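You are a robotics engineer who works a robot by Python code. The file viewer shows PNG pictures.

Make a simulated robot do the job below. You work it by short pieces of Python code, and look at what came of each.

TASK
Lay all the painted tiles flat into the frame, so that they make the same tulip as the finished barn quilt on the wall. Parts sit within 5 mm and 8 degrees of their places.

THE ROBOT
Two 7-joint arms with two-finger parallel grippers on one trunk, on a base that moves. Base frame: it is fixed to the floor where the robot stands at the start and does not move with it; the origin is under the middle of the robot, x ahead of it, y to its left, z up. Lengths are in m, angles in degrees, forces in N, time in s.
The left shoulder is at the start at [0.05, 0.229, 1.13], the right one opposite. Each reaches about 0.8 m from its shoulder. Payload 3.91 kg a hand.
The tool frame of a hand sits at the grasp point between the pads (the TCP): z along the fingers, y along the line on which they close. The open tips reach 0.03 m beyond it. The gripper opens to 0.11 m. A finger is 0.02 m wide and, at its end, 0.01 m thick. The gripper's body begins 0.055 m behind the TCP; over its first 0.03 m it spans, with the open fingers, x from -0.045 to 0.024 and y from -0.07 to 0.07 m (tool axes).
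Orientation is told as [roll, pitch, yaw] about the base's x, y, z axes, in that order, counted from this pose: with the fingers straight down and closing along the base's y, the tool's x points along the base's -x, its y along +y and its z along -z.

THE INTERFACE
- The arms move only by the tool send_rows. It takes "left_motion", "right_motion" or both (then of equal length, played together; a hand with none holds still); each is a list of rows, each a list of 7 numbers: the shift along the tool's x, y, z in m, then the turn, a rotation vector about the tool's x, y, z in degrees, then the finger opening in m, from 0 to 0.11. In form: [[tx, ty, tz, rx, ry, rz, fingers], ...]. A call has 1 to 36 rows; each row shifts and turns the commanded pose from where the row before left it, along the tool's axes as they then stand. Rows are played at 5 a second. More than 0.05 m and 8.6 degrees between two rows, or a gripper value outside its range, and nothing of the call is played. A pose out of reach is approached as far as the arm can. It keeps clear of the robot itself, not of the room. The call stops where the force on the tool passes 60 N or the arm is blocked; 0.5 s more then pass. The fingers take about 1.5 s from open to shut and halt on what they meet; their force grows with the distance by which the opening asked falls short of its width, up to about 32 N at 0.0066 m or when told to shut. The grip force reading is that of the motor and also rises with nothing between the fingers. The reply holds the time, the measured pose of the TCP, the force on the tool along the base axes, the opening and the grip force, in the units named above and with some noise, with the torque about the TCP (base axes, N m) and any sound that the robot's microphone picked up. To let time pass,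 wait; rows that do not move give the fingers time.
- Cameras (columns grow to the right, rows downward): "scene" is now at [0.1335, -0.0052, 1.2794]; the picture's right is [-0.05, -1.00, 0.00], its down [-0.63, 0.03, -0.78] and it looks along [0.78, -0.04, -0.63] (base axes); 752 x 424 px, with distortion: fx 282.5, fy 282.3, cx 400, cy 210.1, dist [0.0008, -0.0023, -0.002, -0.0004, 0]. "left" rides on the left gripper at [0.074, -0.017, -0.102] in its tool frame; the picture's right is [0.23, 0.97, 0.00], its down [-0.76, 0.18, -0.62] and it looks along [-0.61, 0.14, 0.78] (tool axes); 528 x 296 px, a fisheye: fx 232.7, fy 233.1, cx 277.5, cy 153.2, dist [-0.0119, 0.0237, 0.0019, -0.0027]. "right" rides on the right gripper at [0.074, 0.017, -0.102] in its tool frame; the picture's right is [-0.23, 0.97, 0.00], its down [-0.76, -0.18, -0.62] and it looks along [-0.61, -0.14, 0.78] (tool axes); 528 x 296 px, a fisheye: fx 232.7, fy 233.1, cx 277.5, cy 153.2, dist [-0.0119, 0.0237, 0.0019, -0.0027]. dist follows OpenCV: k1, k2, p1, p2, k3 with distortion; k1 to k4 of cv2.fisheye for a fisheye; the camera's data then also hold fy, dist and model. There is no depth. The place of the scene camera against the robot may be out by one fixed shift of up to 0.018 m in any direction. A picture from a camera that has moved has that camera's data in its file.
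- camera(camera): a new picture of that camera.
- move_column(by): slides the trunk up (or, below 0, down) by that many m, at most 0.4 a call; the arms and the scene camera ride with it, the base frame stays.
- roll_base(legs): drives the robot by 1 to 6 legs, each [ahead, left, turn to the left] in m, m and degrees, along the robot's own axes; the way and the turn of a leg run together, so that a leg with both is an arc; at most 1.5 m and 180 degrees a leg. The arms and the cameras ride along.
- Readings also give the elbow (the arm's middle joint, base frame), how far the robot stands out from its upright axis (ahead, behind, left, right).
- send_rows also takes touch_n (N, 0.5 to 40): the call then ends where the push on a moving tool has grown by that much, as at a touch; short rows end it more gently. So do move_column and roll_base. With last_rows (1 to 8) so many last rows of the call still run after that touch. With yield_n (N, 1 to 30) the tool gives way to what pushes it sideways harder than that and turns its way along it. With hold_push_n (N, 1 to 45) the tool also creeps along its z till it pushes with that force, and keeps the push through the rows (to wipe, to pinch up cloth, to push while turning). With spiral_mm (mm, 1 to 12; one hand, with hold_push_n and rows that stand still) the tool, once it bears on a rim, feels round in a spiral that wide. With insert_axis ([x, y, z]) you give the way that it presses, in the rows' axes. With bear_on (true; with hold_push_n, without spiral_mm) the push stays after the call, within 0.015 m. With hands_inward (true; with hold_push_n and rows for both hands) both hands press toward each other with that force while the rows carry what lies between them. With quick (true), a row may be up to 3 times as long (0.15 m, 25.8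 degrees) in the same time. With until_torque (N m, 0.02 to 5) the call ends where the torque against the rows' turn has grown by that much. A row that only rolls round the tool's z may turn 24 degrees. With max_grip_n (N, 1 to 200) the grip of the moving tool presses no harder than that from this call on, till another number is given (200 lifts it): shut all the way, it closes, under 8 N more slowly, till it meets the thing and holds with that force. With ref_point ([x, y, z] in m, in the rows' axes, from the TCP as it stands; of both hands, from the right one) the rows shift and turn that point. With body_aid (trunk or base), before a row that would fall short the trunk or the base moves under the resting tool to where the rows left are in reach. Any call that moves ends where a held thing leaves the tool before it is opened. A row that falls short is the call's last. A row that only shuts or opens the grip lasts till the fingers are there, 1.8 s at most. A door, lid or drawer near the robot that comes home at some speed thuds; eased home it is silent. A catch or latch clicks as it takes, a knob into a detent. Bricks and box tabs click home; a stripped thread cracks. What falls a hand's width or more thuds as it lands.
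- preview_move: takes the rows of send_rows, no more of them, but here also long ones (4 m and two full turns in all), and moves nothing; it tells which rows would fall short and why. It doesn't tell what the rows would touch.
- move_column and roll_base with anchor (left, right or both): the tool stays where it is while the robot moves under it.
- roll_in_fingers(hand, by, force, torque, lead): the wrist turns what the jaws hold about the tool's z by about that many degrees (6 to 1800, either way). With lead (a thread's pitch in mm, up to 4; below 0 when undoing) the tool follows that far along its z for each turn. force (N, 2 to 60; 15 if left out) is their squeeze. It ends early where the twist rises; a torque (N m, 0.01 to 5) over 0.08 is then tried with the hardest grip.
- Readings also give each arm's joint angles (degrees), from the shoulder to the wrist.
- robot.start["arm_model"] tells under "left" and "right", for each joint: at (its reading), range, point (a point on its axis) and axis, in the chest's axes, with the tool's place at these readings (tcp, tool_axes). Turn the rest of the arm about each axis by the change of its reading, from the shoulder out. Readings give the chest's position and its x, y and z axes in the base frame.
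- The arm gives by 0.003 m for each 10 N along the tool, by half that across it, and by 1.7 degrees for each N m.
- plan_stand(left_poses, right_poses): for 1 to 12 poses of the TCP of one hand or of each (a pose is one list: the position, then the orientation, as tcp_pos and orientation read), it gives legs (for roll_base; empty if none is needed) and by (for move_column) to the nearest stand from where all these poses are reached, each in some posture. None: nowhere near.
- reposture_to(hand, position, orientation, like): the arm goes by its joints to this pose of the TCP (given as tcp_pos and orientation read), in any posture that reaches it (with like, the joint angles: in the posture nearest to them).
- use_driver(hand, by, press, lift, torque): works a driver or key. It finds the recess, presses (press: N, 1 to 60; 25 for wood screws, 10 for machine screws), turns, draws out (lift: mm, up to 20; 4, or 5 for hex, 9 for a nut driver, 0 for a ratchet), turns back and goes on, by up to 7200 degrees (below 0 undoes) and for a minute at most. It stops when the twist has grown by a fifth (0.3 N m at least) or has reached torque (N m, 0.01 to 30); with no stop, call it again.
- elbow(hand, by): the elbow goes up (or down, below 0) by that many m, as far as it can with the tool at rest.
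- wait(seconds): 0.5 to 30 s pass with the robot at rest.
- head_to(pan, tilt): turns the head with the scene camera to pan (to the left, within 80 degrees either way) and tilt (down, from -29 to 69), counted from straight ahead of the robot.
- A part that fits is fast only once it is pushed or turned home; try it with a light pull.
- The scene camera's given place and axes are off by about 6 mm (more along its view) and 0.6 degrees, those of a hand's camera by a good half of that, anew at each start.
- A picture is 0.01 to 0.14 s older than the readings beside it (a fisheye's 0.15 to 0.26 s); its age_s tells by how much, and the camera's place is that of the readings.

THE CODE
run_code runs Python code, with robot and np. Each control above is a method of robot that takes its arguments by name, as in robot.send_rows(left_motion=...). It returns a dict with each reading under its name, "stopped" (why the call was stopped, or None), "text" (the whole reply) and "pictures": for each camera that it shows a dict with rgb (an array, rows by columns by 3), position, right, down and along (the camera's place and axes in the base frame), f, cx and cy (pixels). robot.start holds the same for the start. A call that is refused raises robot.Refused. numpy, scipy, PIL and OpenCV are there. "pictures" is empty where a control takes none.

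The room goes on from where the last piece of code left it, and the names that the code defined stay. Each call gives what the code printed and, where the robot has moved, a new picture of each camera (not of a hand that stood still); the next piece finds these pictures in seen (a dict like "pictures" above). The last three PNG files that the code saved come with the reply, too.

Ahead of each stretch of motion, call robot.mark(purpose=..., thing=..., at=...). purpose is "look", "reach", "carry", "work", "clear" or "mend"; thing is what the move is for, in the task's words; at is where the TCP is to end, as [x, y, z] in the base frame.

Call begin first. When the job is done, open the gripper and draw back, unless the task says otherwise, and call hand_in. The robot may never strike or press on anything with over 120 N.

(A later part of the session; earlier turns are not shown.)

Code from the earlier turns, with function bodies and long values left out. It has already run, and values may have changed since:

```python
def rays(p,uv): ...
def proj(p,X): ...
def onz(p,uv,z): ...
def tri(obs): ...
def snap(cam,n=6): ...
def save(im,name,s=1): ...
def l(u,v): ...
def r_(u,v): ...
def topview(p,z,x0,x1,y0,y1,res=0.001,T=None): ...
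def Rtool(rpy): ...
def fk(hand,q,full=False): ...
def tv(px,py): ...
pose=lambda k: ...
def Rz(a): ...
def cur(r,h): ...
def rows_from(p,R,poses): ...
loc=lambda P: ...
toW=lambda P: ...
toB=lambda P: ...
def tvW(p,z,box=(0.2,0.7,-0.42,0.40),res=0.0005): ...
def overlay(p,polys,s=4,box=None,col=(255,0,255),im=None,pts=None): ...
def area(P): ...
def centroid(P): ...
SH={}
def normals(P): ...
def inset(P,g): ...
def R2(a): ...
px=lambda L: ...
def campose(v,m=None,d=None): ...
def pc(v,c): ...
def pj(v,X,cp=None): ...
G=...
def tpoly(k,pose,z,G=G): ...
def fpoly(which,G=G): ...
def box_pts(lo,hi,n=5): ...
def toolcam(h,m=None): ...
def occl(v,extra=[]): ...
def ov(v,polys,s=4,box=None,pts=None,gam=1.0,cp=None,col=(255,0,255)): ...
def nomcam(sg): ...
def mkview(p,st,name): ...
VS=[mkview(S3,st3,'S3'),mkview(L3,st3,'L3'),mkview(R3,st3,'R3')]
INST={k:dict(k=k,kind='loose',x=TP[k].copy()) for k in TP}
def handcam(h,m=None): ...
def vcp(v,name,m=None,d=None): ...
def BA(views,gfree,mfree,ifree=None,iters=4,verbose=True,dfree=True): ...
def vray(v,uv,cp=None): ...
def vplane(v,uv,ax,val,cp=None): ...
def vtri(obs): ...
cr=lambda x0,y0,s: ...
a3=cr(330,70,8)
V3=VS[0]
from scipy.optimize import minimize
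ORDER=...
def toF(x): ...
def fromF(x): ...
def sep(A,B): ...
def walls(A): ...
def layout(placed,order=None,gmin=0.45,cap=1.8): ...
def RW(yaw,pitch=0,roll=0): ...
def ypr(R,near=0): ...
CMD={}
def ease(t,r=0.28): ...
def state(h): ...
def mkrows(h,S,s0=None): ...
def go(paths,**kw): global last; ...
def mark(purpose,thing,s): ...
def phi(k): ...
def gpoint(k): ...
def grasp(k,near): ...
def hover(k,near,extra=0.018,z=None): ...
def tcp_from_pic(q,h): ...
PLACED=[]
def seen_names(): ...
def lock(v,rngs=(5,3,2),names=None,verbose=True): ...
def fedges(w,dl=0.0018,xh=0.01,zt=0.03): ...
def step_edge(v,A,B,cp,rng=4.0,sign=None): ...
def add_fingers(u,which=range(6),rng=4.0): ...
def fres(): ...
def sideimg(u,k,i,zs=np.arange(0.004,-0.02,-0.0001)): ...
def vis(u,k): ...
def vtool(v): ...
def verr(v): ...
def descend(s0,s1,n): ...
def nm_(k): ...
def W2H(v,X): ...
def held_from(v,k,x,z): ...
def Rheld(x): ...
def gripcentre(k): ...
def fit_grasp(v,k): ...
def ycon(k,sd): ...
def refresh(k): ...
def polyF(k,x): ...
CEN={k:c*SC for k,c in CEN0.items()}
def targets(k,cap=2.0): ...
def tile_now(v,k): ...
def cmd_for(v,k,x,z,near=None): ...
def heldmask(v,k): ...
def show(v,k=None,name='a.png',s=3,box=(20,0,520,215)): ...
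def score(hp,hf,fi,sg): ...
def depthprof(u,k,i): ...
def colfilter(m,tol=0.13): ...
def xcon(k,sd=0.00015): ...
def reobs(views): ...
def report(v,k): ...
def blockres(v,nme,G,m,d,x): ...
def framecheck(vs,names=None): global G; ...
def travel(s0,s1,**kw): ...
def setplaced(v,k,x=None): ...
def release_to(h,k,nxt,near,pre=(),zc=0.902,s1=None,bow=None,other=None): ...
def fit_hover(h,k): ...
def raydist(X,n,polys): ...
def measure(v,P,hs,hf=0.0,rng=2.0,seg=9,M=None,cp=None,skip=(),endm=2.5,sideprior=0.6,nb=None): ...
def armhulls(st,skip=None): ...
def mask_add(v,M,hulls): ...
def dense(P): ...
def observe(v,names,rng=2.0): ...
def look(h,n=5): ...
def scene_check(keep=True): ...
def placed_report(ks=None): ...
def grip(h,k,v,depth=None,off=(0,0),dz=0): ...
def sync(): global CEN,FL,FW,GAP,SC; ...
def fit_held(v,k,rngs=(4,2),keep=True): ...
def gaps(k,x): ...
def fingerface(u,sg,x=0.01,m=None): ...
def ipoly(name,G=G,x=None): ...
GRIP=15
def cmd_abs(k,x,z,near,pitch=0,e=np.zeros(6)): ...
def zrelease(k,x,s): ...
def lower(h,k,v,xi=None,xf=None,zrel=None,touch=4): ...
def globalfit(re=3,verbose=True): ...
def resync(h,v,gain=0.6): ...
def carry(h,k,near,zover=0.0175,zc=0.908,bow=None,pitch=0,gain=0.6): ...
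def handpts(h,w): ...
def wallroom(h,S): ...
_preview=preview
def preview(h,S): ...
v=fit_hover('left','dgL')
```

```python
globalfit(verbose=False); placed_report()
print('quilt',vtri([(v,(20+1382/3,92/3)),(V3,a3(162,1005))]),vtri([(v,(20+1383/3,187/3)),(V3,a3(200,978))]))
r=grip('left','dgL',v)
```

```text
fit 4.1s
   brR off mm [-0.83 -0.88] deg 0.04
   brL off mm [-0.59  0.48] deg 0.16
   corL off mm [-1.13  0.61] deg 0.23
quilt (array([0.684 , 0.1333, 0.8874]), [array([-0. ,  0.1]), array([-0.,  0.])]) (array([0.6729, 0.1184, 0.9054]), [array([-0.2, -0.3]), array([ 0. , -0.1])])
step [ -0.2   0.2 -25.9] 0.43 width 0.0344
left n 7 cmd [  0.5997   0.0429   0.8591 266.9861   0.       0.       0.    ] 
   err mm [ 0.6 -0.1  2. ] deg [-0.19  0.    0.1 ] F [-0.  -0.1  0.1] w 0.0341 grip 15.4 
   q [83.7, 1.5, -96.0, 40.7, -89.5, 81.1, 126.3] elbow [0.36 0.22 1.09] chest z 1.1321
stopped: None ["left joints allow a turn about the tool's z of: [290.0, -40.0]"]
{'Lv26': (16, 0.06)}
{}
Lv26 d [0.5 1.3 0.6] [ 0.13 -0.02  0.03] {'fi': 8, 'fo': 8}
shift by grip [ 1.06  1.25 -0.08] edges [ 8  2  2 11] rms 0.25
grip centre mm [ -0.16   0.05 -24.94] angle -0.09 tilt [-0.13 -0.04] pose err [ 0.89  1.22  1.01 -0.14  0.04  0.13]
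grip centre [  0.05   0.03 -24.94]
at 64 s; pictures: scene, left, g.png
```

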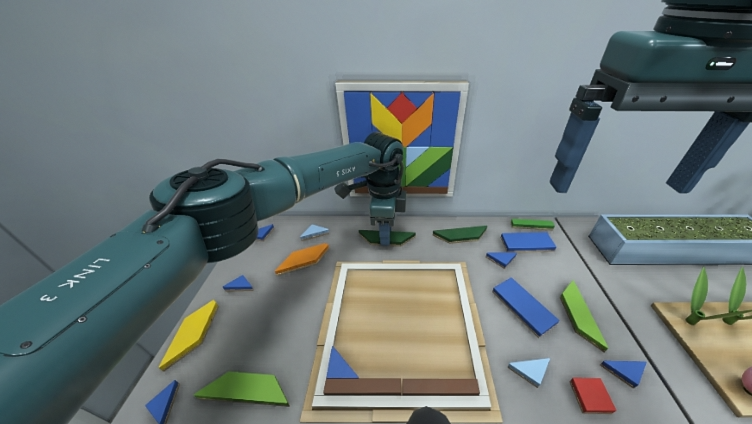

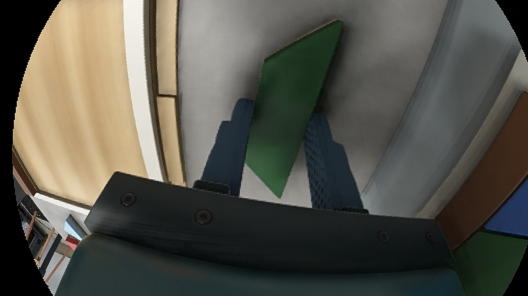

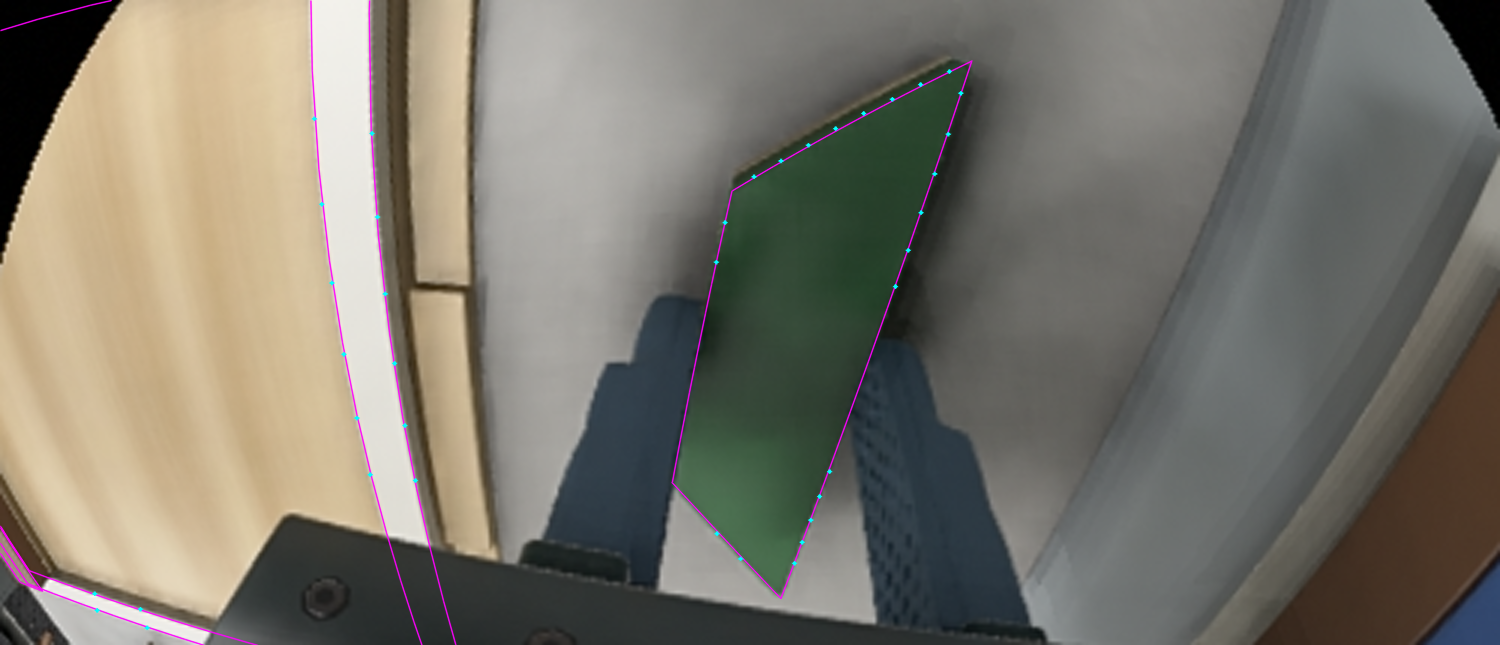

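```python
def refit_grasp(k):
    vg=INST[k+'@h']['vg']
    for rep in range(2):
        observe(vg,vg['names']); sd=BA([vg],[],[],ifree=[k+'@g'],verbose=False,iters=3)
    refresh(k); print('grip centre',np.round(gripcentre(k)*1e3,2),'depth',round(30+gripcentre(k)[2]*1e3,2),'sd z',round(sd[('d',vg['name'])][2]*1e3,2),'shift',np.round((INST[k+'@g']['x']-INST[k]['x'])*[1e3,1e3,1],2),'pose err',np.round(verr(vg)*[1e3,1e3,1e3,1,1,1],2))
refit_grasp('dgL')
globalfit(verbose=False); refit_grasp('dgL')
for u in VS:
    if u['cam']=='left' and 'cmd' in u: print(u['name'],np.round(u['d'][:3]*1e3,1),np.round(np.degrees(u['d'][3:]),2),np.round(verr(u)*[1e3,1e3,1e3,1,1,1],2))
```

```text
grip centre [ -0.23  -0.16 -24.11] depth 5.89 sd z 0.23 shift [ 0.32 -0.01 -0.09] pose err [ 0.36 -0.09  0.18 -0.16 -0.03  0.13]
fit 4.4s
grip centre [ -0.26  -0.15 -24.1 ] depth 5.9 sd z 0.23 shift [ 0.3  -0.01 -0.09] pose err [ 0.32 -0.12  0.2  -0.16 -0.03  0.13]
Lv3 [-0.4  0.2  0.3] [-0.01  0.02 -0.01] [ 1.77 -1.01  0.35  0.06 -0.09  0.14]
Lv4 [0.6 0.2 0.5] [-0.04 -0.01  0.04] [ 0.87 -0.51  0.54  0.22 -0.08  0.17]
Lv5 [-0.2 -0.3  0.3] [ 0.01 -0.   -0.01] [ 0.06 -0.65  0.13  0.12 -0.05 -0.08]
Lv6 [ 0.8  0.3 -0.1] [ 0.01 -0.03  0.01] [ 0.69  0.35  0.15 -0.05 -0.1  -0.04]
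Lv9 [0.  0.7 0.1] [ 0.02  0.   -0.02] [ 0.42  0.49 -0.2  -0.17 -0.07 -0.01]
Lv10 [ 0.2 -0.1 -0.7] [-0.03  0.07  0.03] [-0.11  0.78  0.26 -0.12  0.09 -0.19]
Lv12 [ 0.2 -0.4  0.2] [ 0.02 -0.    0.  ] [ 0.99 -0.56  0.52 -0.13  0.1  -0.24]
Lv17 [ 0.5 -0.3  0.3] [ 0.   -0.04 -0.01] [ 1.3   0.24 -0.28 -0.36  0.27  0.09]
Lv18 [ 0.3 -0.1 -0.2] [ 0.    0.01 -0.01] [ 1.29  0.7  -0.82 -0.24  0.27  0.08]
Lv19 [-0.4 -0.4  1. ] [ 0.01  0.07 -0.26] [ 0.83 -0.81 -0.63 -0.28  0.31 -0.03]
Lv21 [-0.6 -0.1 -0.6] [-0.02 -0.05  0.07] [ 0.28 -0.1   0.03 -0.07  0.07  0.04]
Lv22 [-0.3 -1.2 -0.2] [0.02 0.04 0.06] [ 0.22 -0.67 -0.32 -0.4  -0.02 -0.26]
Lv23 [-0.5  0.5 -0.9] [0.02 0.03 0.05] [-0.33 -0.22 -0.1  -0.14 -0.01 -0.11]
Lv24 [ 0.3 -0.5 -0.8] [-0.01  0.01  0.02] [-0.07  0.14 -0.2  -0.15 -0.15  0.05]
Lv26 [-0.   0.1 -0.3] [ 0.05 -0.01  0.02] [ 0.32 -0.12  0.2  -0.16 -0.03  0.13]
at 64 s; pictures: none, as the robot has not moved
```

```python
DEPTH=0.0068
def grip(h,k,v,depth=None,off=(0,0),dz=0):
    s0=state(h); e=verr(v); p,y,w=grasp(k,s0[3]); s1=s0.copy()
    s1[:2]=p+off-e[:2]; s1[2]=G['zt']+0.03-(depth or DEPTH)-e[2]+dz; s1[3]=y-e[3]
    print('step',np.round((s1-s0)[:3]*1e3,1),round(s1[3]-s0[3],2),'width',round(w,4),'wall',round(wallroom(h,[s1])*1e3,1))
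    assert np.abs(s1-s0)[:2].max()<0.012 and wallroom(h,[s1])>0.003
    S=descend(s0,s1,5); c=s1.copy(); c[6]=0; mark('reach',nm_(k),s1)
    r=go({h:S+[c,c]},max_grip_n=GRIP); after_grip(h,k); return r
def after_grip(h,k):
    vg=look(h); fit_grasp(vg,k); vg['names']=seen_names()+[k+'@g']; xcon(k)
    if len(SH[k])>3: ycon(k,0.0003)
    refit_grasp(k)
    save(ov(vg,[ipoly(j) for j in vg['names']],3,(20,0,520,215),pts=np.concatenate(list(vg['obs'].values()))[:,2:4],gam=.8),'g.png')
v=carry('left','dgL',225)
```

```text
target dgL [-0.13  0.14  0.6  -0.57  2.  ] least room later 1.34
room to the wall mm 14.0
15 every row is in reach
left n 15 cmd [  0.3299   0.0782   0.8858 225.4017   0.       0.       0.    ] 
   err mm [0.2 0.5 0.2] deg [0.1 0.  0. ] F [ 0.3  0.1 -0.8] w 0.0341 grip 15.5 
   q [88.0, 31.9, -99.9, 123.9, -97.4, 82.0, 138.1] elbow [0.32 0.38 1.12] chest z 1.1332
stopped: None ["left joints allow a turn about the tool's z of: [310.0, -30.0]"]
{'Lv27': (63, 0.16)}
{}
Lv27 d [-0.2 -0.8 -0.6] [ 0.11  0.04 -0.05] {'lgL': 10, 'rectR': 6, 'midR': 5, 'rectL': 1, 'brL@p': 3, 'corL@p': 5, 'fi': 14, 'fo': 19}
in hand change [ 0.37  0.07 -0.15 -0.11  0.03  0.16] edges [ 8  2  2 11] rms 0.32
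neighbours moved by {'corL@p': [0.1, 0.2, 0.0]}
tile off nominal mm [-0.32 -0.96] deg 0.1 over seat 16.5 tilt [ 0.13 -0.23] pose err [-0.89 -0.45 -0.98  0.1   0.04 -0.13]
gaps mm {'left': 2.3, 'brL': 1.2, 'corL': 2.6}
at 67 s; pictures: scene, left, a.png
```

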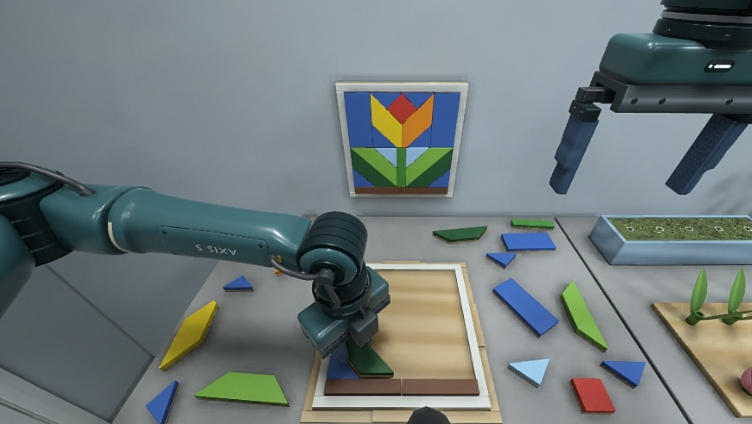

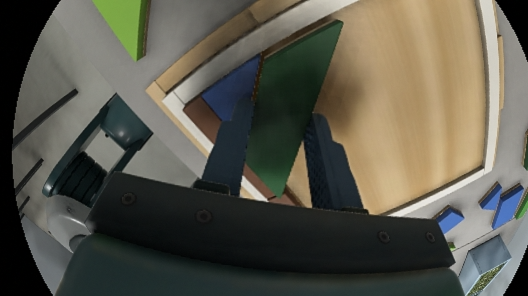

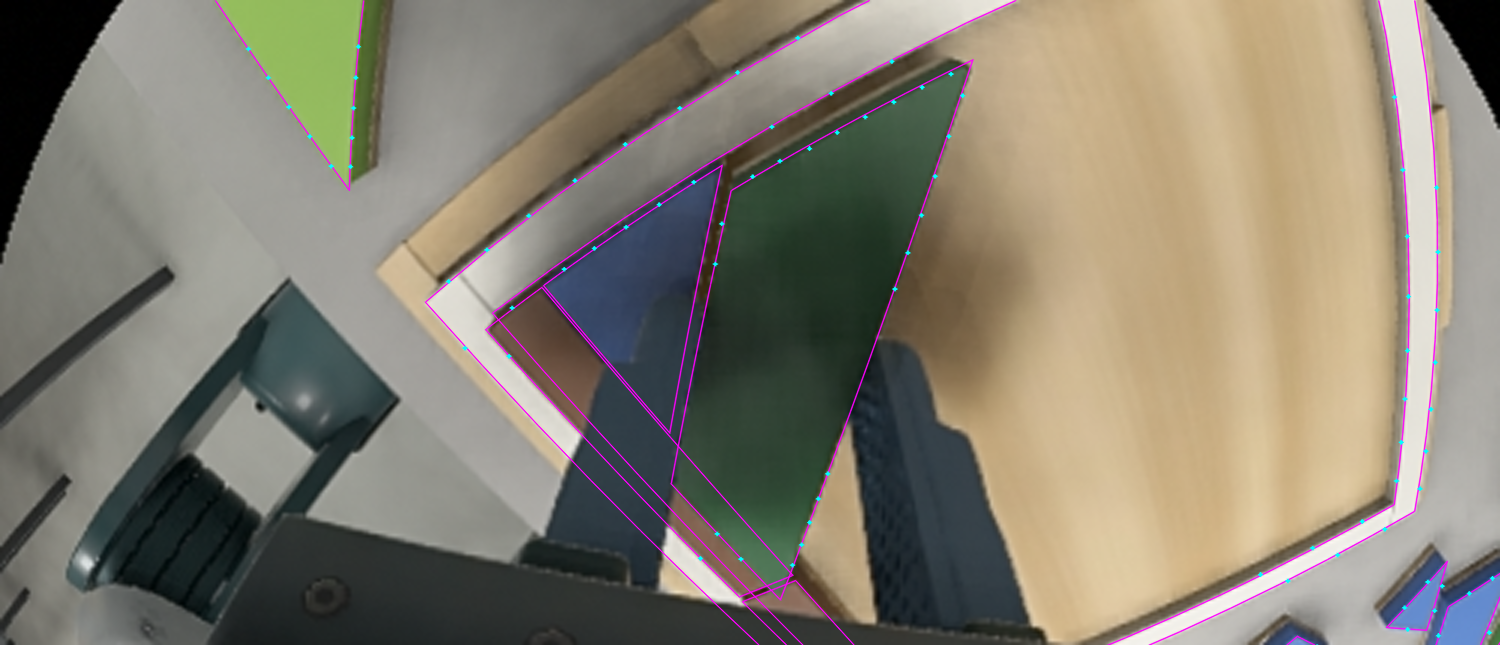

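```python
v=lower('left','dgL',v)
```

```text
target dgL [-0.13  0.14  0.61 -0.57  2.  ] least room later 1.34
release height 6.8 correction [ 0.94  0.4  -0.4  -0.1 ]
left n 11 cmd [  0.3301   0.0793   0.876  225.3039   0.       0.       0.    ] 
   err mm [-0.1  1.   1.2] deg [0.2 0.  0. ] F [0.4 0.3 0.4] w 0.0341 grip 16.2 
   q [87.1, 32.1, -100.6, 123.6, -98.8, 81.3, 137.9] elbow [0.32 0.38 1.12] chest z 1.1332
stopped: None ["left joints allow a turn about the tool's z of: [310.0, -30.0]"]
{'Lv28': (56, 0.14)}
{}
Lv28 d [-0.3 -1.2  0.3] [ 0.07  0.04 -0.01] {'lgL': 12, 'rectR': 4, 'midR': 5, 'rectL': 1, 'brL@p': 2, 'corL@p': 5, 'fi': 9, 'fo': 18}
in hand change [ 0.34  0.1  -0.13 -0.08 -0.    0.13] edges [ 8  2  2 11] rms 0.25
neighbours moved by {}
tile off nominal mm [0.36 0.06] deg 0.1 over seat 8.1 tilt [ 0.12 -0.21] pose err [-0.42 -0.53  0.32  0.19  0.03 -0.11]
gaps mm {'left': 1.3, 'brL': 1.8, 'corL': 2.4}
at 70 s; pictures: scene, left, a.png
```

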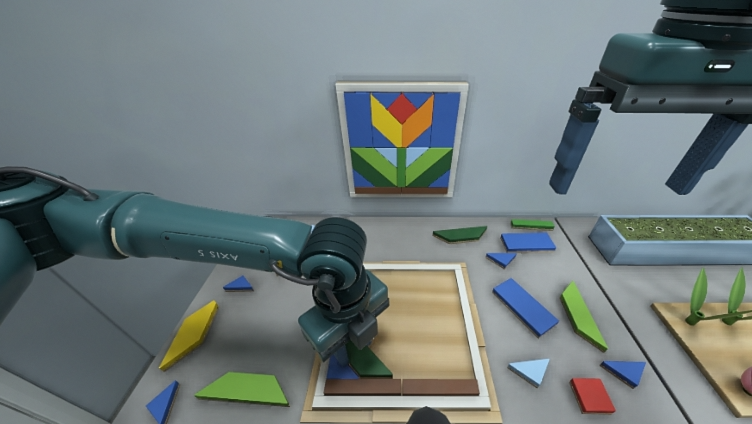

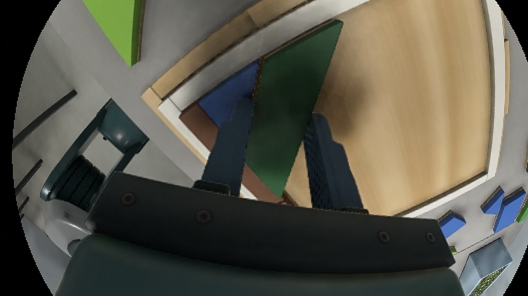

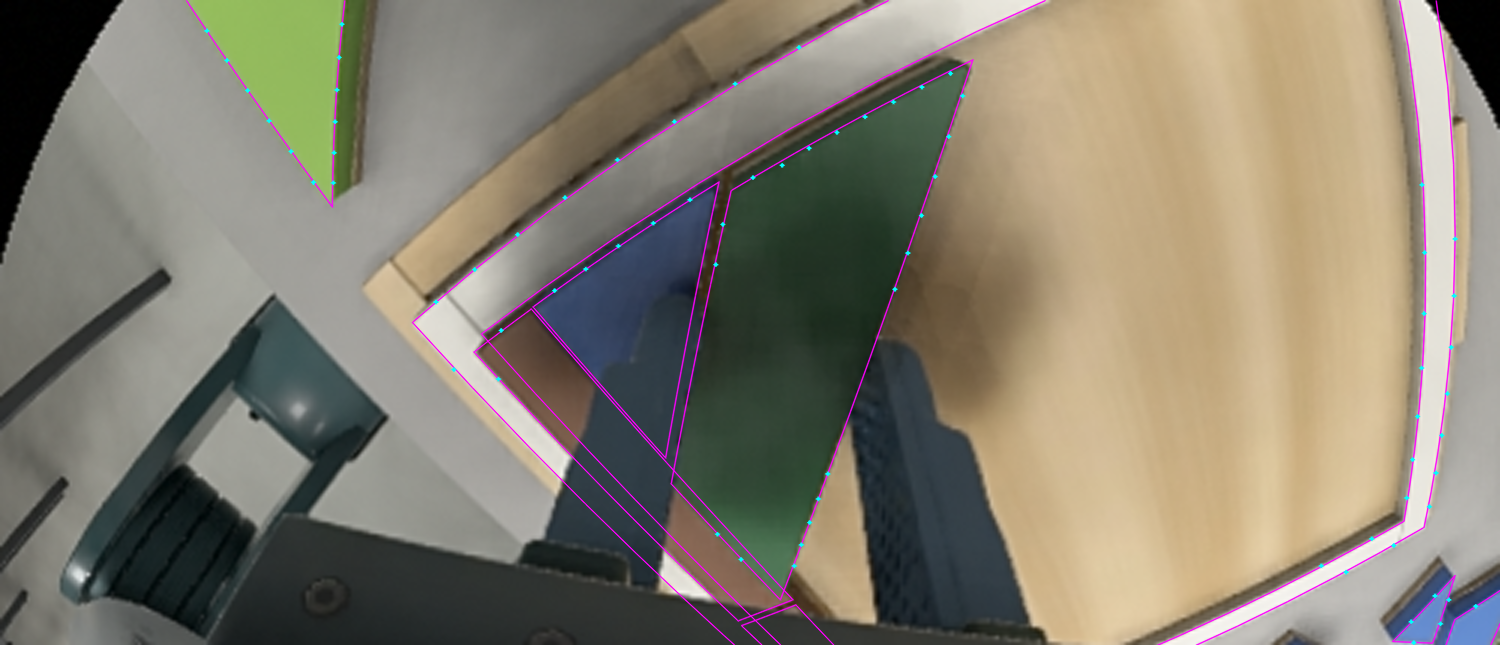

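```python
import inspect
def layout(placed,order=None,gmin=0.65,cap=2.2,wr=.002):
    order=ORDER if order is None else order
    rest=[k for k in order if k not in placed]; n=len(rest); ix={k:i for i,k in enumerate(rest)}
    base={k:polyF(k,placed[k] if k in placed else np.r_[CEN[k],0]) for k in order}
    A=[];b=[]
    def row(terms,c):
        r=np.zeros(5*n)
        for i,val in terms: r[i:i+np.size(val)]+=val
        A.append(r); b.append(c)
    for j in rest:
        J=5*ix[j]; cons=[(g*1e3,nn,None) for g,nn in walls(base[j])]
        for i in order:
            if i!=j and (i in placed or ix[i]<ix[j]):
                g,nn=sep(base[i],base[j]); cons.append((g*1e3,nn,i))
        for g,nn,i in cons:
            if g>7: continue
            t=[] if i not in ix else [(5*ix[i],-nn)]
            row(t+[(J,nn)],g-gmin-(0.25 if i is None else 0)); row(t+[(J+2,nn),(J+4,-1.)],g)
    A=np.array(A);b=np.array(b)
    def f(x):
        X=x.reshape(n,5); e=X[:,2:4]-X[:,:2]; ex=np.exp(-X[:,4]/.6); g=np.zeros((n,5))
        g[:,:2]=2*wr*X[:,:2]-2*.003*e; g[:,2:4]=2*.003*e; g[:,4]=-3*ex/.6
        return 3*ex.sum()+wr*(X[:,:2]**2).sum()+.003*(e**2).sum(),g.ravel()
    r=minimize(f,np.zeros(5*n),jac=True,method='SLSQP',bounds=[(-2.5,2.5),(-2.5,2.5),(-6,6),(-6,6),(-2,cap)]*n,constraints=dict(type='ineq',fun=lambda x:A@x+b,jac=lambda x:A),options=dict(maxiter=400,ftol=1e-8))
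    if not r.success:
        print('layout',r.message,gmin)
        if gmin>0: return layout(placed,order,gmin-.25,cap,wr)
    return {k:r.x[5*i:5*i+5] for k,i in ix.items()}
def targets(k,cap=2.2):
    L=layout({j:toF(INST[j+'@p']['x']) for j in PLACED},cap=cap); x=L[k]
    print('target',k,np.round(x,2),'tight later',{j:round(float(y[4]),1) for j,y in L.items() if j!=k and y[4]<1.9})
    return fromF(np.r_[CEN[k]+x[2:4]/1e3,0]),fromF(np.r_[CEN[k]+x[:2]/1e3,0])
def trim(h,k,v,mix=0.5,tol=0.00035):
    I=INST[k+'@h']; I['x']=I['x']+mix*(v['xh']-I['x']); xi,xf=targets(k); s0=state(h); s1=cmd_for(v,k,xf,G['zq']+v['zrel']); d=s1-s0
    print('trim',np.round(d[:4]*[1e3,1e3,1e3,1],2))
    if np.linalg.norm(d[:2])<tol and abs(d[3])<0.3 and -0.001<d[2]<0.0004: setplaced(v,k); return []
    assert np.linalg.norm(d[:3])<0.004
    setplaced(v,k,xf); return [s1,s1.copy()]
pre=trim('left','dgL',v)
r=release_to('left','dgL','lgL',266,pre=pre)
v=fit_hover('left','lgL'); show(v); vs=scene_check()
```

```text
target dgL [-0.15  0.18  0.81 -0.77  2.2 ] tight later {'stem': 1.3, 'rectR': 1.3, 'rectL': 1.3, 'midR': 1.6, 'midL': 1.6, 'petL': 1.6}
trim [-0.42  0.27 -1.25 -0.03]
room to the wall mm 284.9
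12 every row is in reach
left n 3 cmd [  0.3297   0.0796   0.8748 225.2741   0.       0.       0.0524] 
   err mm [0.5 0.3 0.1] deg [ 0.23 -0.    0.1 ] F [-0.6 -0.3  0.2] w 0.0521 grip 0.0 
   q [86.8, 32.0, -100.8, 123.4, -99.2, 81.1, 137.9] elbow [0.32 0.38 1.11] chest z 1.1332
stopped: None ["left joints allow a turn about the tool's z of: [310.0, -30.0]"]
left n 12 cmd [  0.2827   0.2327   0.885  266.584    0.       0.       0.0524] 
   err mm [1.  1.8 0.9] deg [ 0.22 -0.1   0.1 ] F [ 0.   0.1 -0.1] w 0.0521 grip 0.0 
   q [87.0, 69.5, -101.5, 141.5, -102.1, 81.9, 159.8] elbow [0.18 0.51 1.12] chest z 1.1332
stopped: None ["left joints allow a turn about the tool's z of: [330.0, -10.0]"]
{'Lv29': (46, 0.15)}
{}
Lv29 d [-0.5 -1.6 -0.7] [ 0.13 -0.01  0.1 ] {'topL': 5, 'skyL': 6, 'petR': 11, 'lgL': 24}
tile update [0.02 0.06 0.03] pose err [ 0.29 -0.53  0.3   0.36  0.05  0.08]
scene residuals px {'brR@p': (18, 0.13), 'brL@p': (17, 0.18), 'corL@p': (10, 0.08), 'dgL@p': (16, 0.33)}
at 73 s; pictures: scene, left, a.png
```

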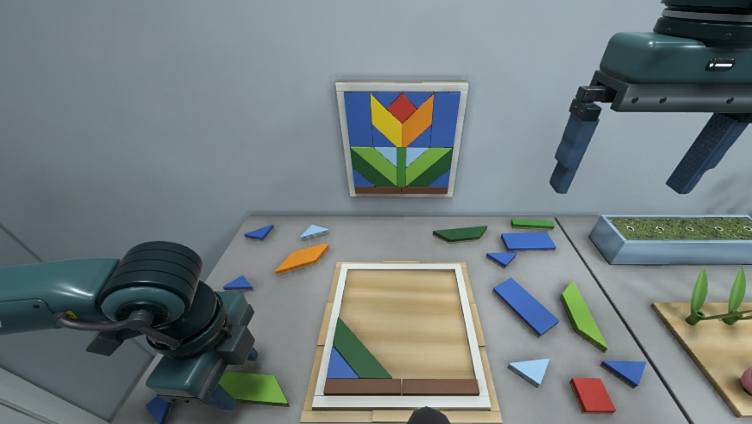

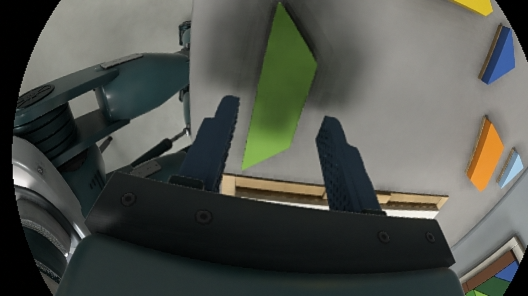

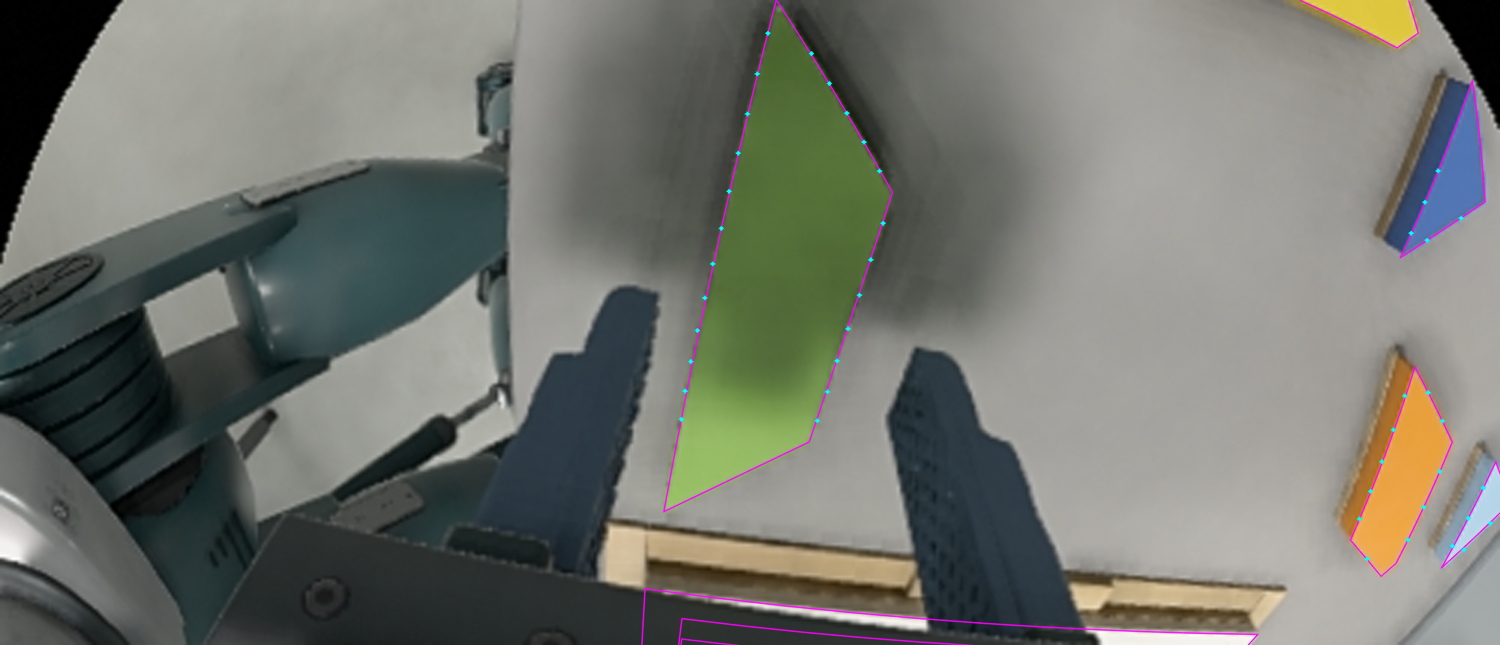

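```python
globalfit(verbose=False); placed_report()
r=grip('left','lgL',v)
def depth(k): return 0.03+gripcentre(k)[2]
assert 0.0055<depth('lgL')<0.0088 and r['left_width']>0.03
v=carry('left','lgL',225)
```

```text
fit 5.0s
   brR off mm [-0.8  -0.82] deg 0.03
   brL off mm [-0.56  0.61] deg 0.19
   corL off mm [-1.02  0.8 ] deg 0.2
   dgL off mm [-0.1   0.87] deg -0.54
step [ -0.3   0.1 -27.4] -0.31 width 0.0344 wall 349.1
left n 7 cmd [  0.2824   0.2328   0.8576 266.2703   0.       0.       0.    ] 
   err mm [1.  0.6 0.6] deg [0.03 0.   0.2 ] F [-0.8 -0.1 -0.7] w 0.0337 grip 16.3 
   q [84.9, 68.2, -106.1, 140.0, -107.6, 78.2, 160.2] elbow [0.18 0.51 1.12] chest z 1.133
stopped: None ["left joints allow a turn about the tool's z of: [330.0, -10.0]"]
{'Lv31': (14, 0.08)}
{}
Lv31 d [-0.3 -0.4  0.2] [ 0.05  0.03 -0.08] {'topL': 1, 'petR': 12, 'skyL': 1}
shift by grip [-0.49  0.81 -0.07] edges [6 0 3 7] rms 0.22
grip centre mm [ -1.23  -0.19 -22.96] angle 0.29 tilt [-0.15 -0.  ] pose err [-0.15 -0.37  0.39 -0.05  0.    0.15]
grip centre [ -1.18  -0.21 -22.42] depth 7.58 sd z 0.3 shift [ 0.24  0.08 -0.03] pose err [ 0.59 -1.02 -0.15  0.04 -0.05  0.19]
target lgL [-0.24  0.25  0.84 -0.85  2.2 ] tight later {'stem': 1.3, 'rectR': 1.3, 'rectL': 1.3, 'midR': 1.5, 'midL': 1.5, 'petR': 1.9, 'petL': 1.6}
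room to the wall mm 251.2
13 every row is in reach
left n 13 cmd [  0.3546   0.0526   0.8838 225.082    0.       0.       0.    ] 
   err mm [ 0.1  1.9 -0.2] deg [-0.18 -0.2  -0.3 ] F [ 0.2  0.7 -0.1] w 0.0337 grip 15.4 
   q [87.4, 26.8, -99.4, 116.0, -96.4, 81.5, 134.9] elbow [0.33 0.35 1.12] chest z 1.1346
stopped: None ["left joints allow a turn about the tool's z of: [300.0, -40.0]"]
{'Lv32': (82, 0.17)}
{}
Lv32 d [ 0.7 -1.4 -0.4] [-0.01  0.01  0.02] {'rectR': 8, 'midR': 5, 'brL@p': 9, 'corL@p': 14, 'dgL@p': 11, 'fi': 13, 'fo': 22}
in hand change [ 0.44 -0.01 -0.06  0.   -0.07  0.01] edges [6 4 3 7] rms 0.14
neighbours moved by {'dgL@p': [0.2, 0.3, 0.1]}
tile off nominal mm [ 0.68 -0.3 ] deg -0.05 over seat 16.0 tilt [ 0.41 -0.14] pose err [-0.05  0.56 -1.51 -0.05 -0.24 -0.2 ]
gaps mm {'left': 2.4, 'brL': 2.7, 'dgL': 1.9}
at 79 s; pictures: scene, left, g.png, a.png
```

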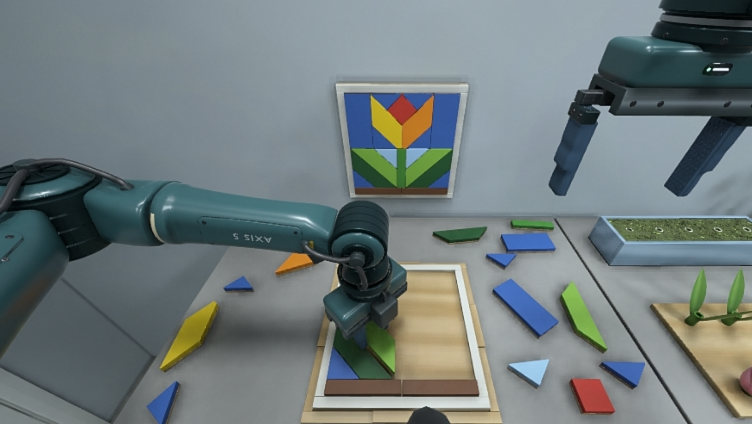

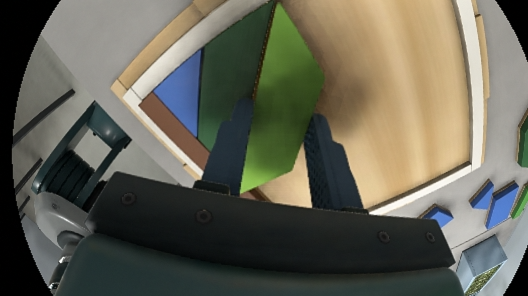

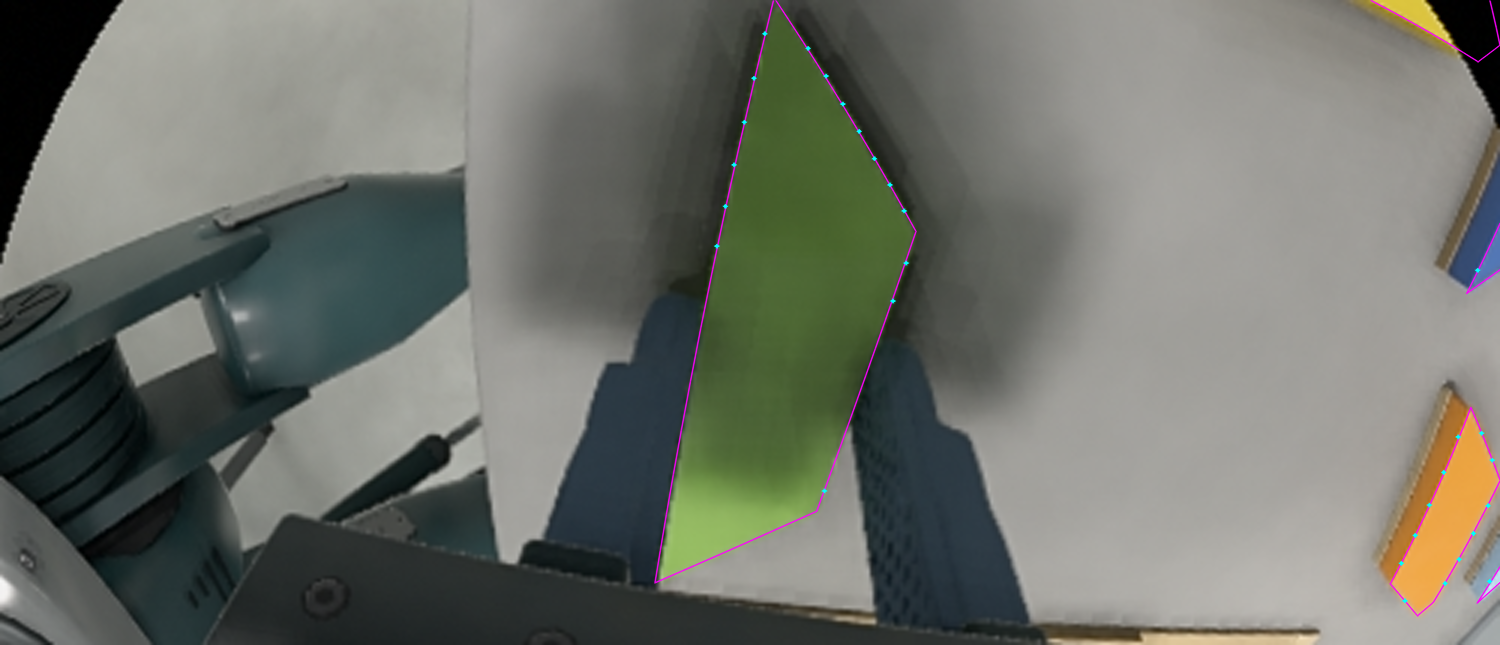

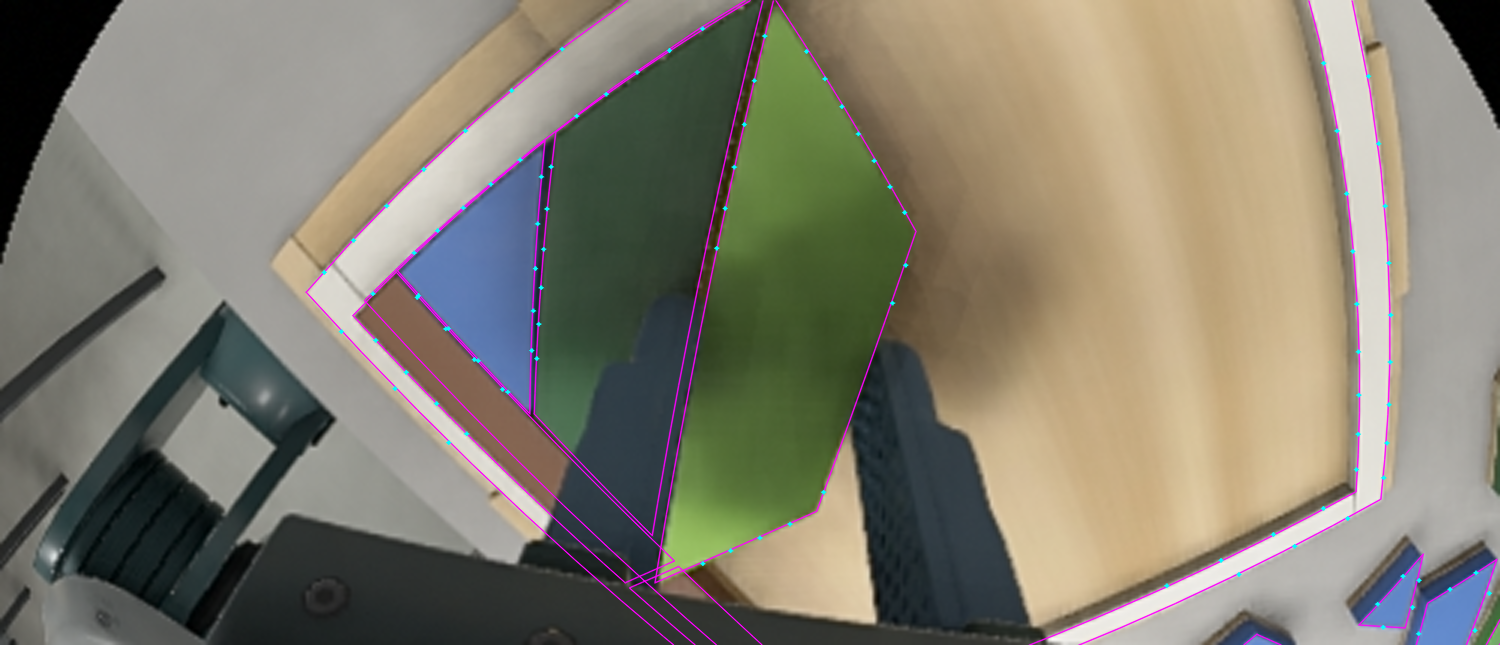

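```python
def useheld(k,v,mix=0.7): I=INST[k+'@h']; I['x']=I['x']+mix*(v['xh']-I['x'])
useheld('lgL',v); placed_report()
v=lower('left','lgL',v)
```

```text
brR off mm [-0.8  -0.82] deg 0.03
   brL off mm [-0.57  0.73] deg 0.19
   corL off mm [-1.12  0.89] deg 0.24
   dgL off mm [0.09 1.16] deg -0.48
target lgL [-0.28  0.35  0.78 -0.73  2.2 ] tight later {'stem': 1.3, 'rectR': 1.3, 'rectL': 1.3, 'midR': 1.5, 'midL': 1.5, 'petR': 1.9, 'petL': 1.6}
release height 8.5 correction [ 0.33 -0.21 -0.4   0.09]
left n 10 cmd [  0.3539   0.0534   0.8763 225.1745   0.       0.       0.    ] 
   err mm [ 0.   1.3 -0.5] deg [-0.17 -0.2  -0.3 ] F [-0.3 -0.1 -0.9] w 0.0337 grip 15.3 
   q [86.7, 26.8, -100.0, 115.9, -97.4, 80.9, 135.0] elbow [0.34 0.35 1.11] chest z 1.1346
stopped: None ["left joints allow a turn about the tool's z of: [300.0, -40.0]"]
{'Lv33': (82, 0.23)}
{}
Lv33 d [ 1.  -0.2  0.7] [-0.03  0.01 -0.03] {'rectR': 8, 'midR': 5, 'brL@p': 10, 'corL@p': 14, 'dgL@p': 11, 'fi': 12, 'fo': 22}
in hand change [ 0.11 -0.02 -0.03  0.02 -0.06 -0.02] edges [6 4 3 7] rms 0.18
neighbours moved by {'dgL@p': [0.1, 0.2, 0.0]}
tile off nominal mm [-0.07  0.13] deg -0.08 over seat 8.8 tilt [ 0.45 -0.16] pose err [ 0.16  0.35 -1.2  -0.12 -0.27 -0.19]
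gaps mm {'left': 1.9, 'brL': 1.9, 'dgL': 1.2}
at 81 s; pictures: scene, left, a.png
```

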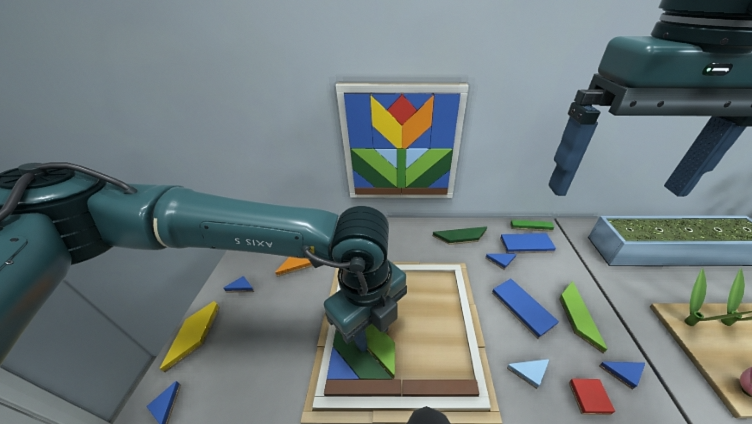

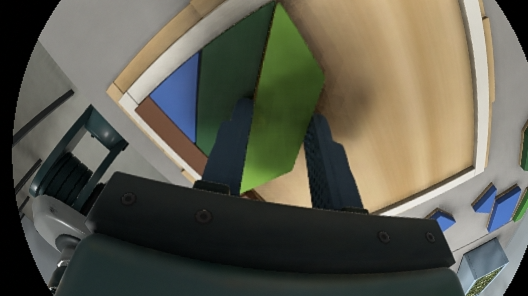

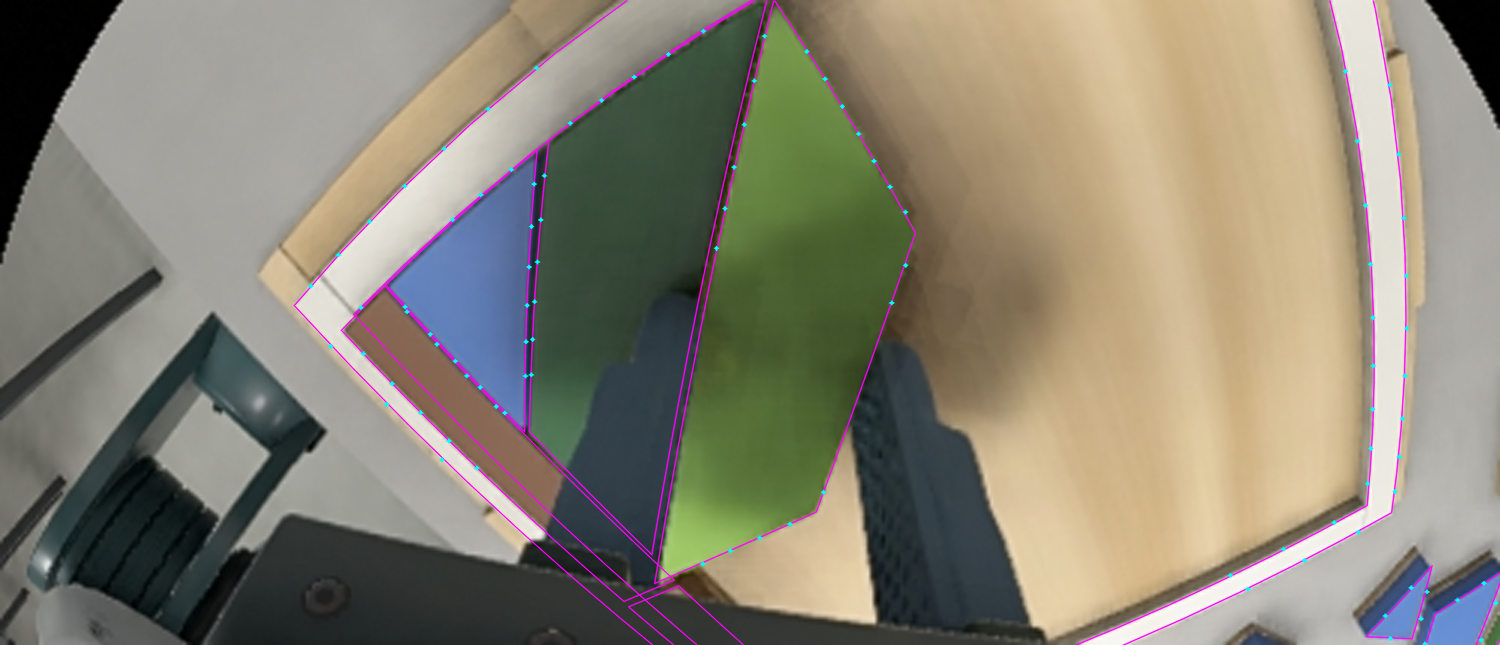

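```python
def tiltcheck(k,views):
    n=k+'@p'; I=INST[n]; keep=dict(I); x=I['x']
    INST[n]=dict(k=k,kind='free',x=np.r_[x,G['zq'],0,0],prior=(np.r_[x,G['zq'],0,0],np.array([.003,.003,3,.004,5,5])))
    sd=BA([u for u in views if n in u['obs']],[],[],ifree=[n],verbose=False,dfree=False); y=INST[n]['x']; P=ipoly(n); INST[n]=keep
    print(k,'shift',np.round((y[:3]-x)*[1e3,1e3,1],1),'dz',round((y[3]-G['zq'])*1e3,1),'tilt',np.round(y[4:],1),'sd',np.round(sd[('i',n)][3:]*[1e3,1,1],1),'corner heights',np.round((P[:,2]-G['zq'])*1e3,1))
for k in PLACED: tiltcheck(k,VS)
save(ov(vs,[ipoly(k+'@p') for k in PLACED]+[ipoly('fi')],10,(305,305,415,410),gam=.6),'b.png'); save(ov(vs,[],10,(305,305,415,410),gam=.6),'c.png')
save(ov(v,[],7,(120,0,300,170),gam=.55),'a.png')
```

```text
brR shift [-0.1  0.1 -0.1] dz 0.3 tilt [-0.   0.2] sd [0.2 0.2 0.8] corner heights [0.3 0.2 0.3 0.3]
brL shift [-0.1  0.  -0. ] dz 0.1 tilt [ 0.1 -1.5] sd [0.1 0.1 0.5] corner heights [-0.1 -0.2  0.3  0.4]
corL shift [0.1 0.  0. ] dz 0.2 tilt [-0.2  0. ] sd [0.2 0.7 0.7] corner heights [0.2 0.2 0.3]
dgL shift [0.2 0.  0. ] dz -0.3 tilt [1.9 0.9] sd [0.3 1.4 1.4] corner heights [-0.1  0.7 -0.1 -1.7]
at 81 s; pictures: b.png, c.png, a.png
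```

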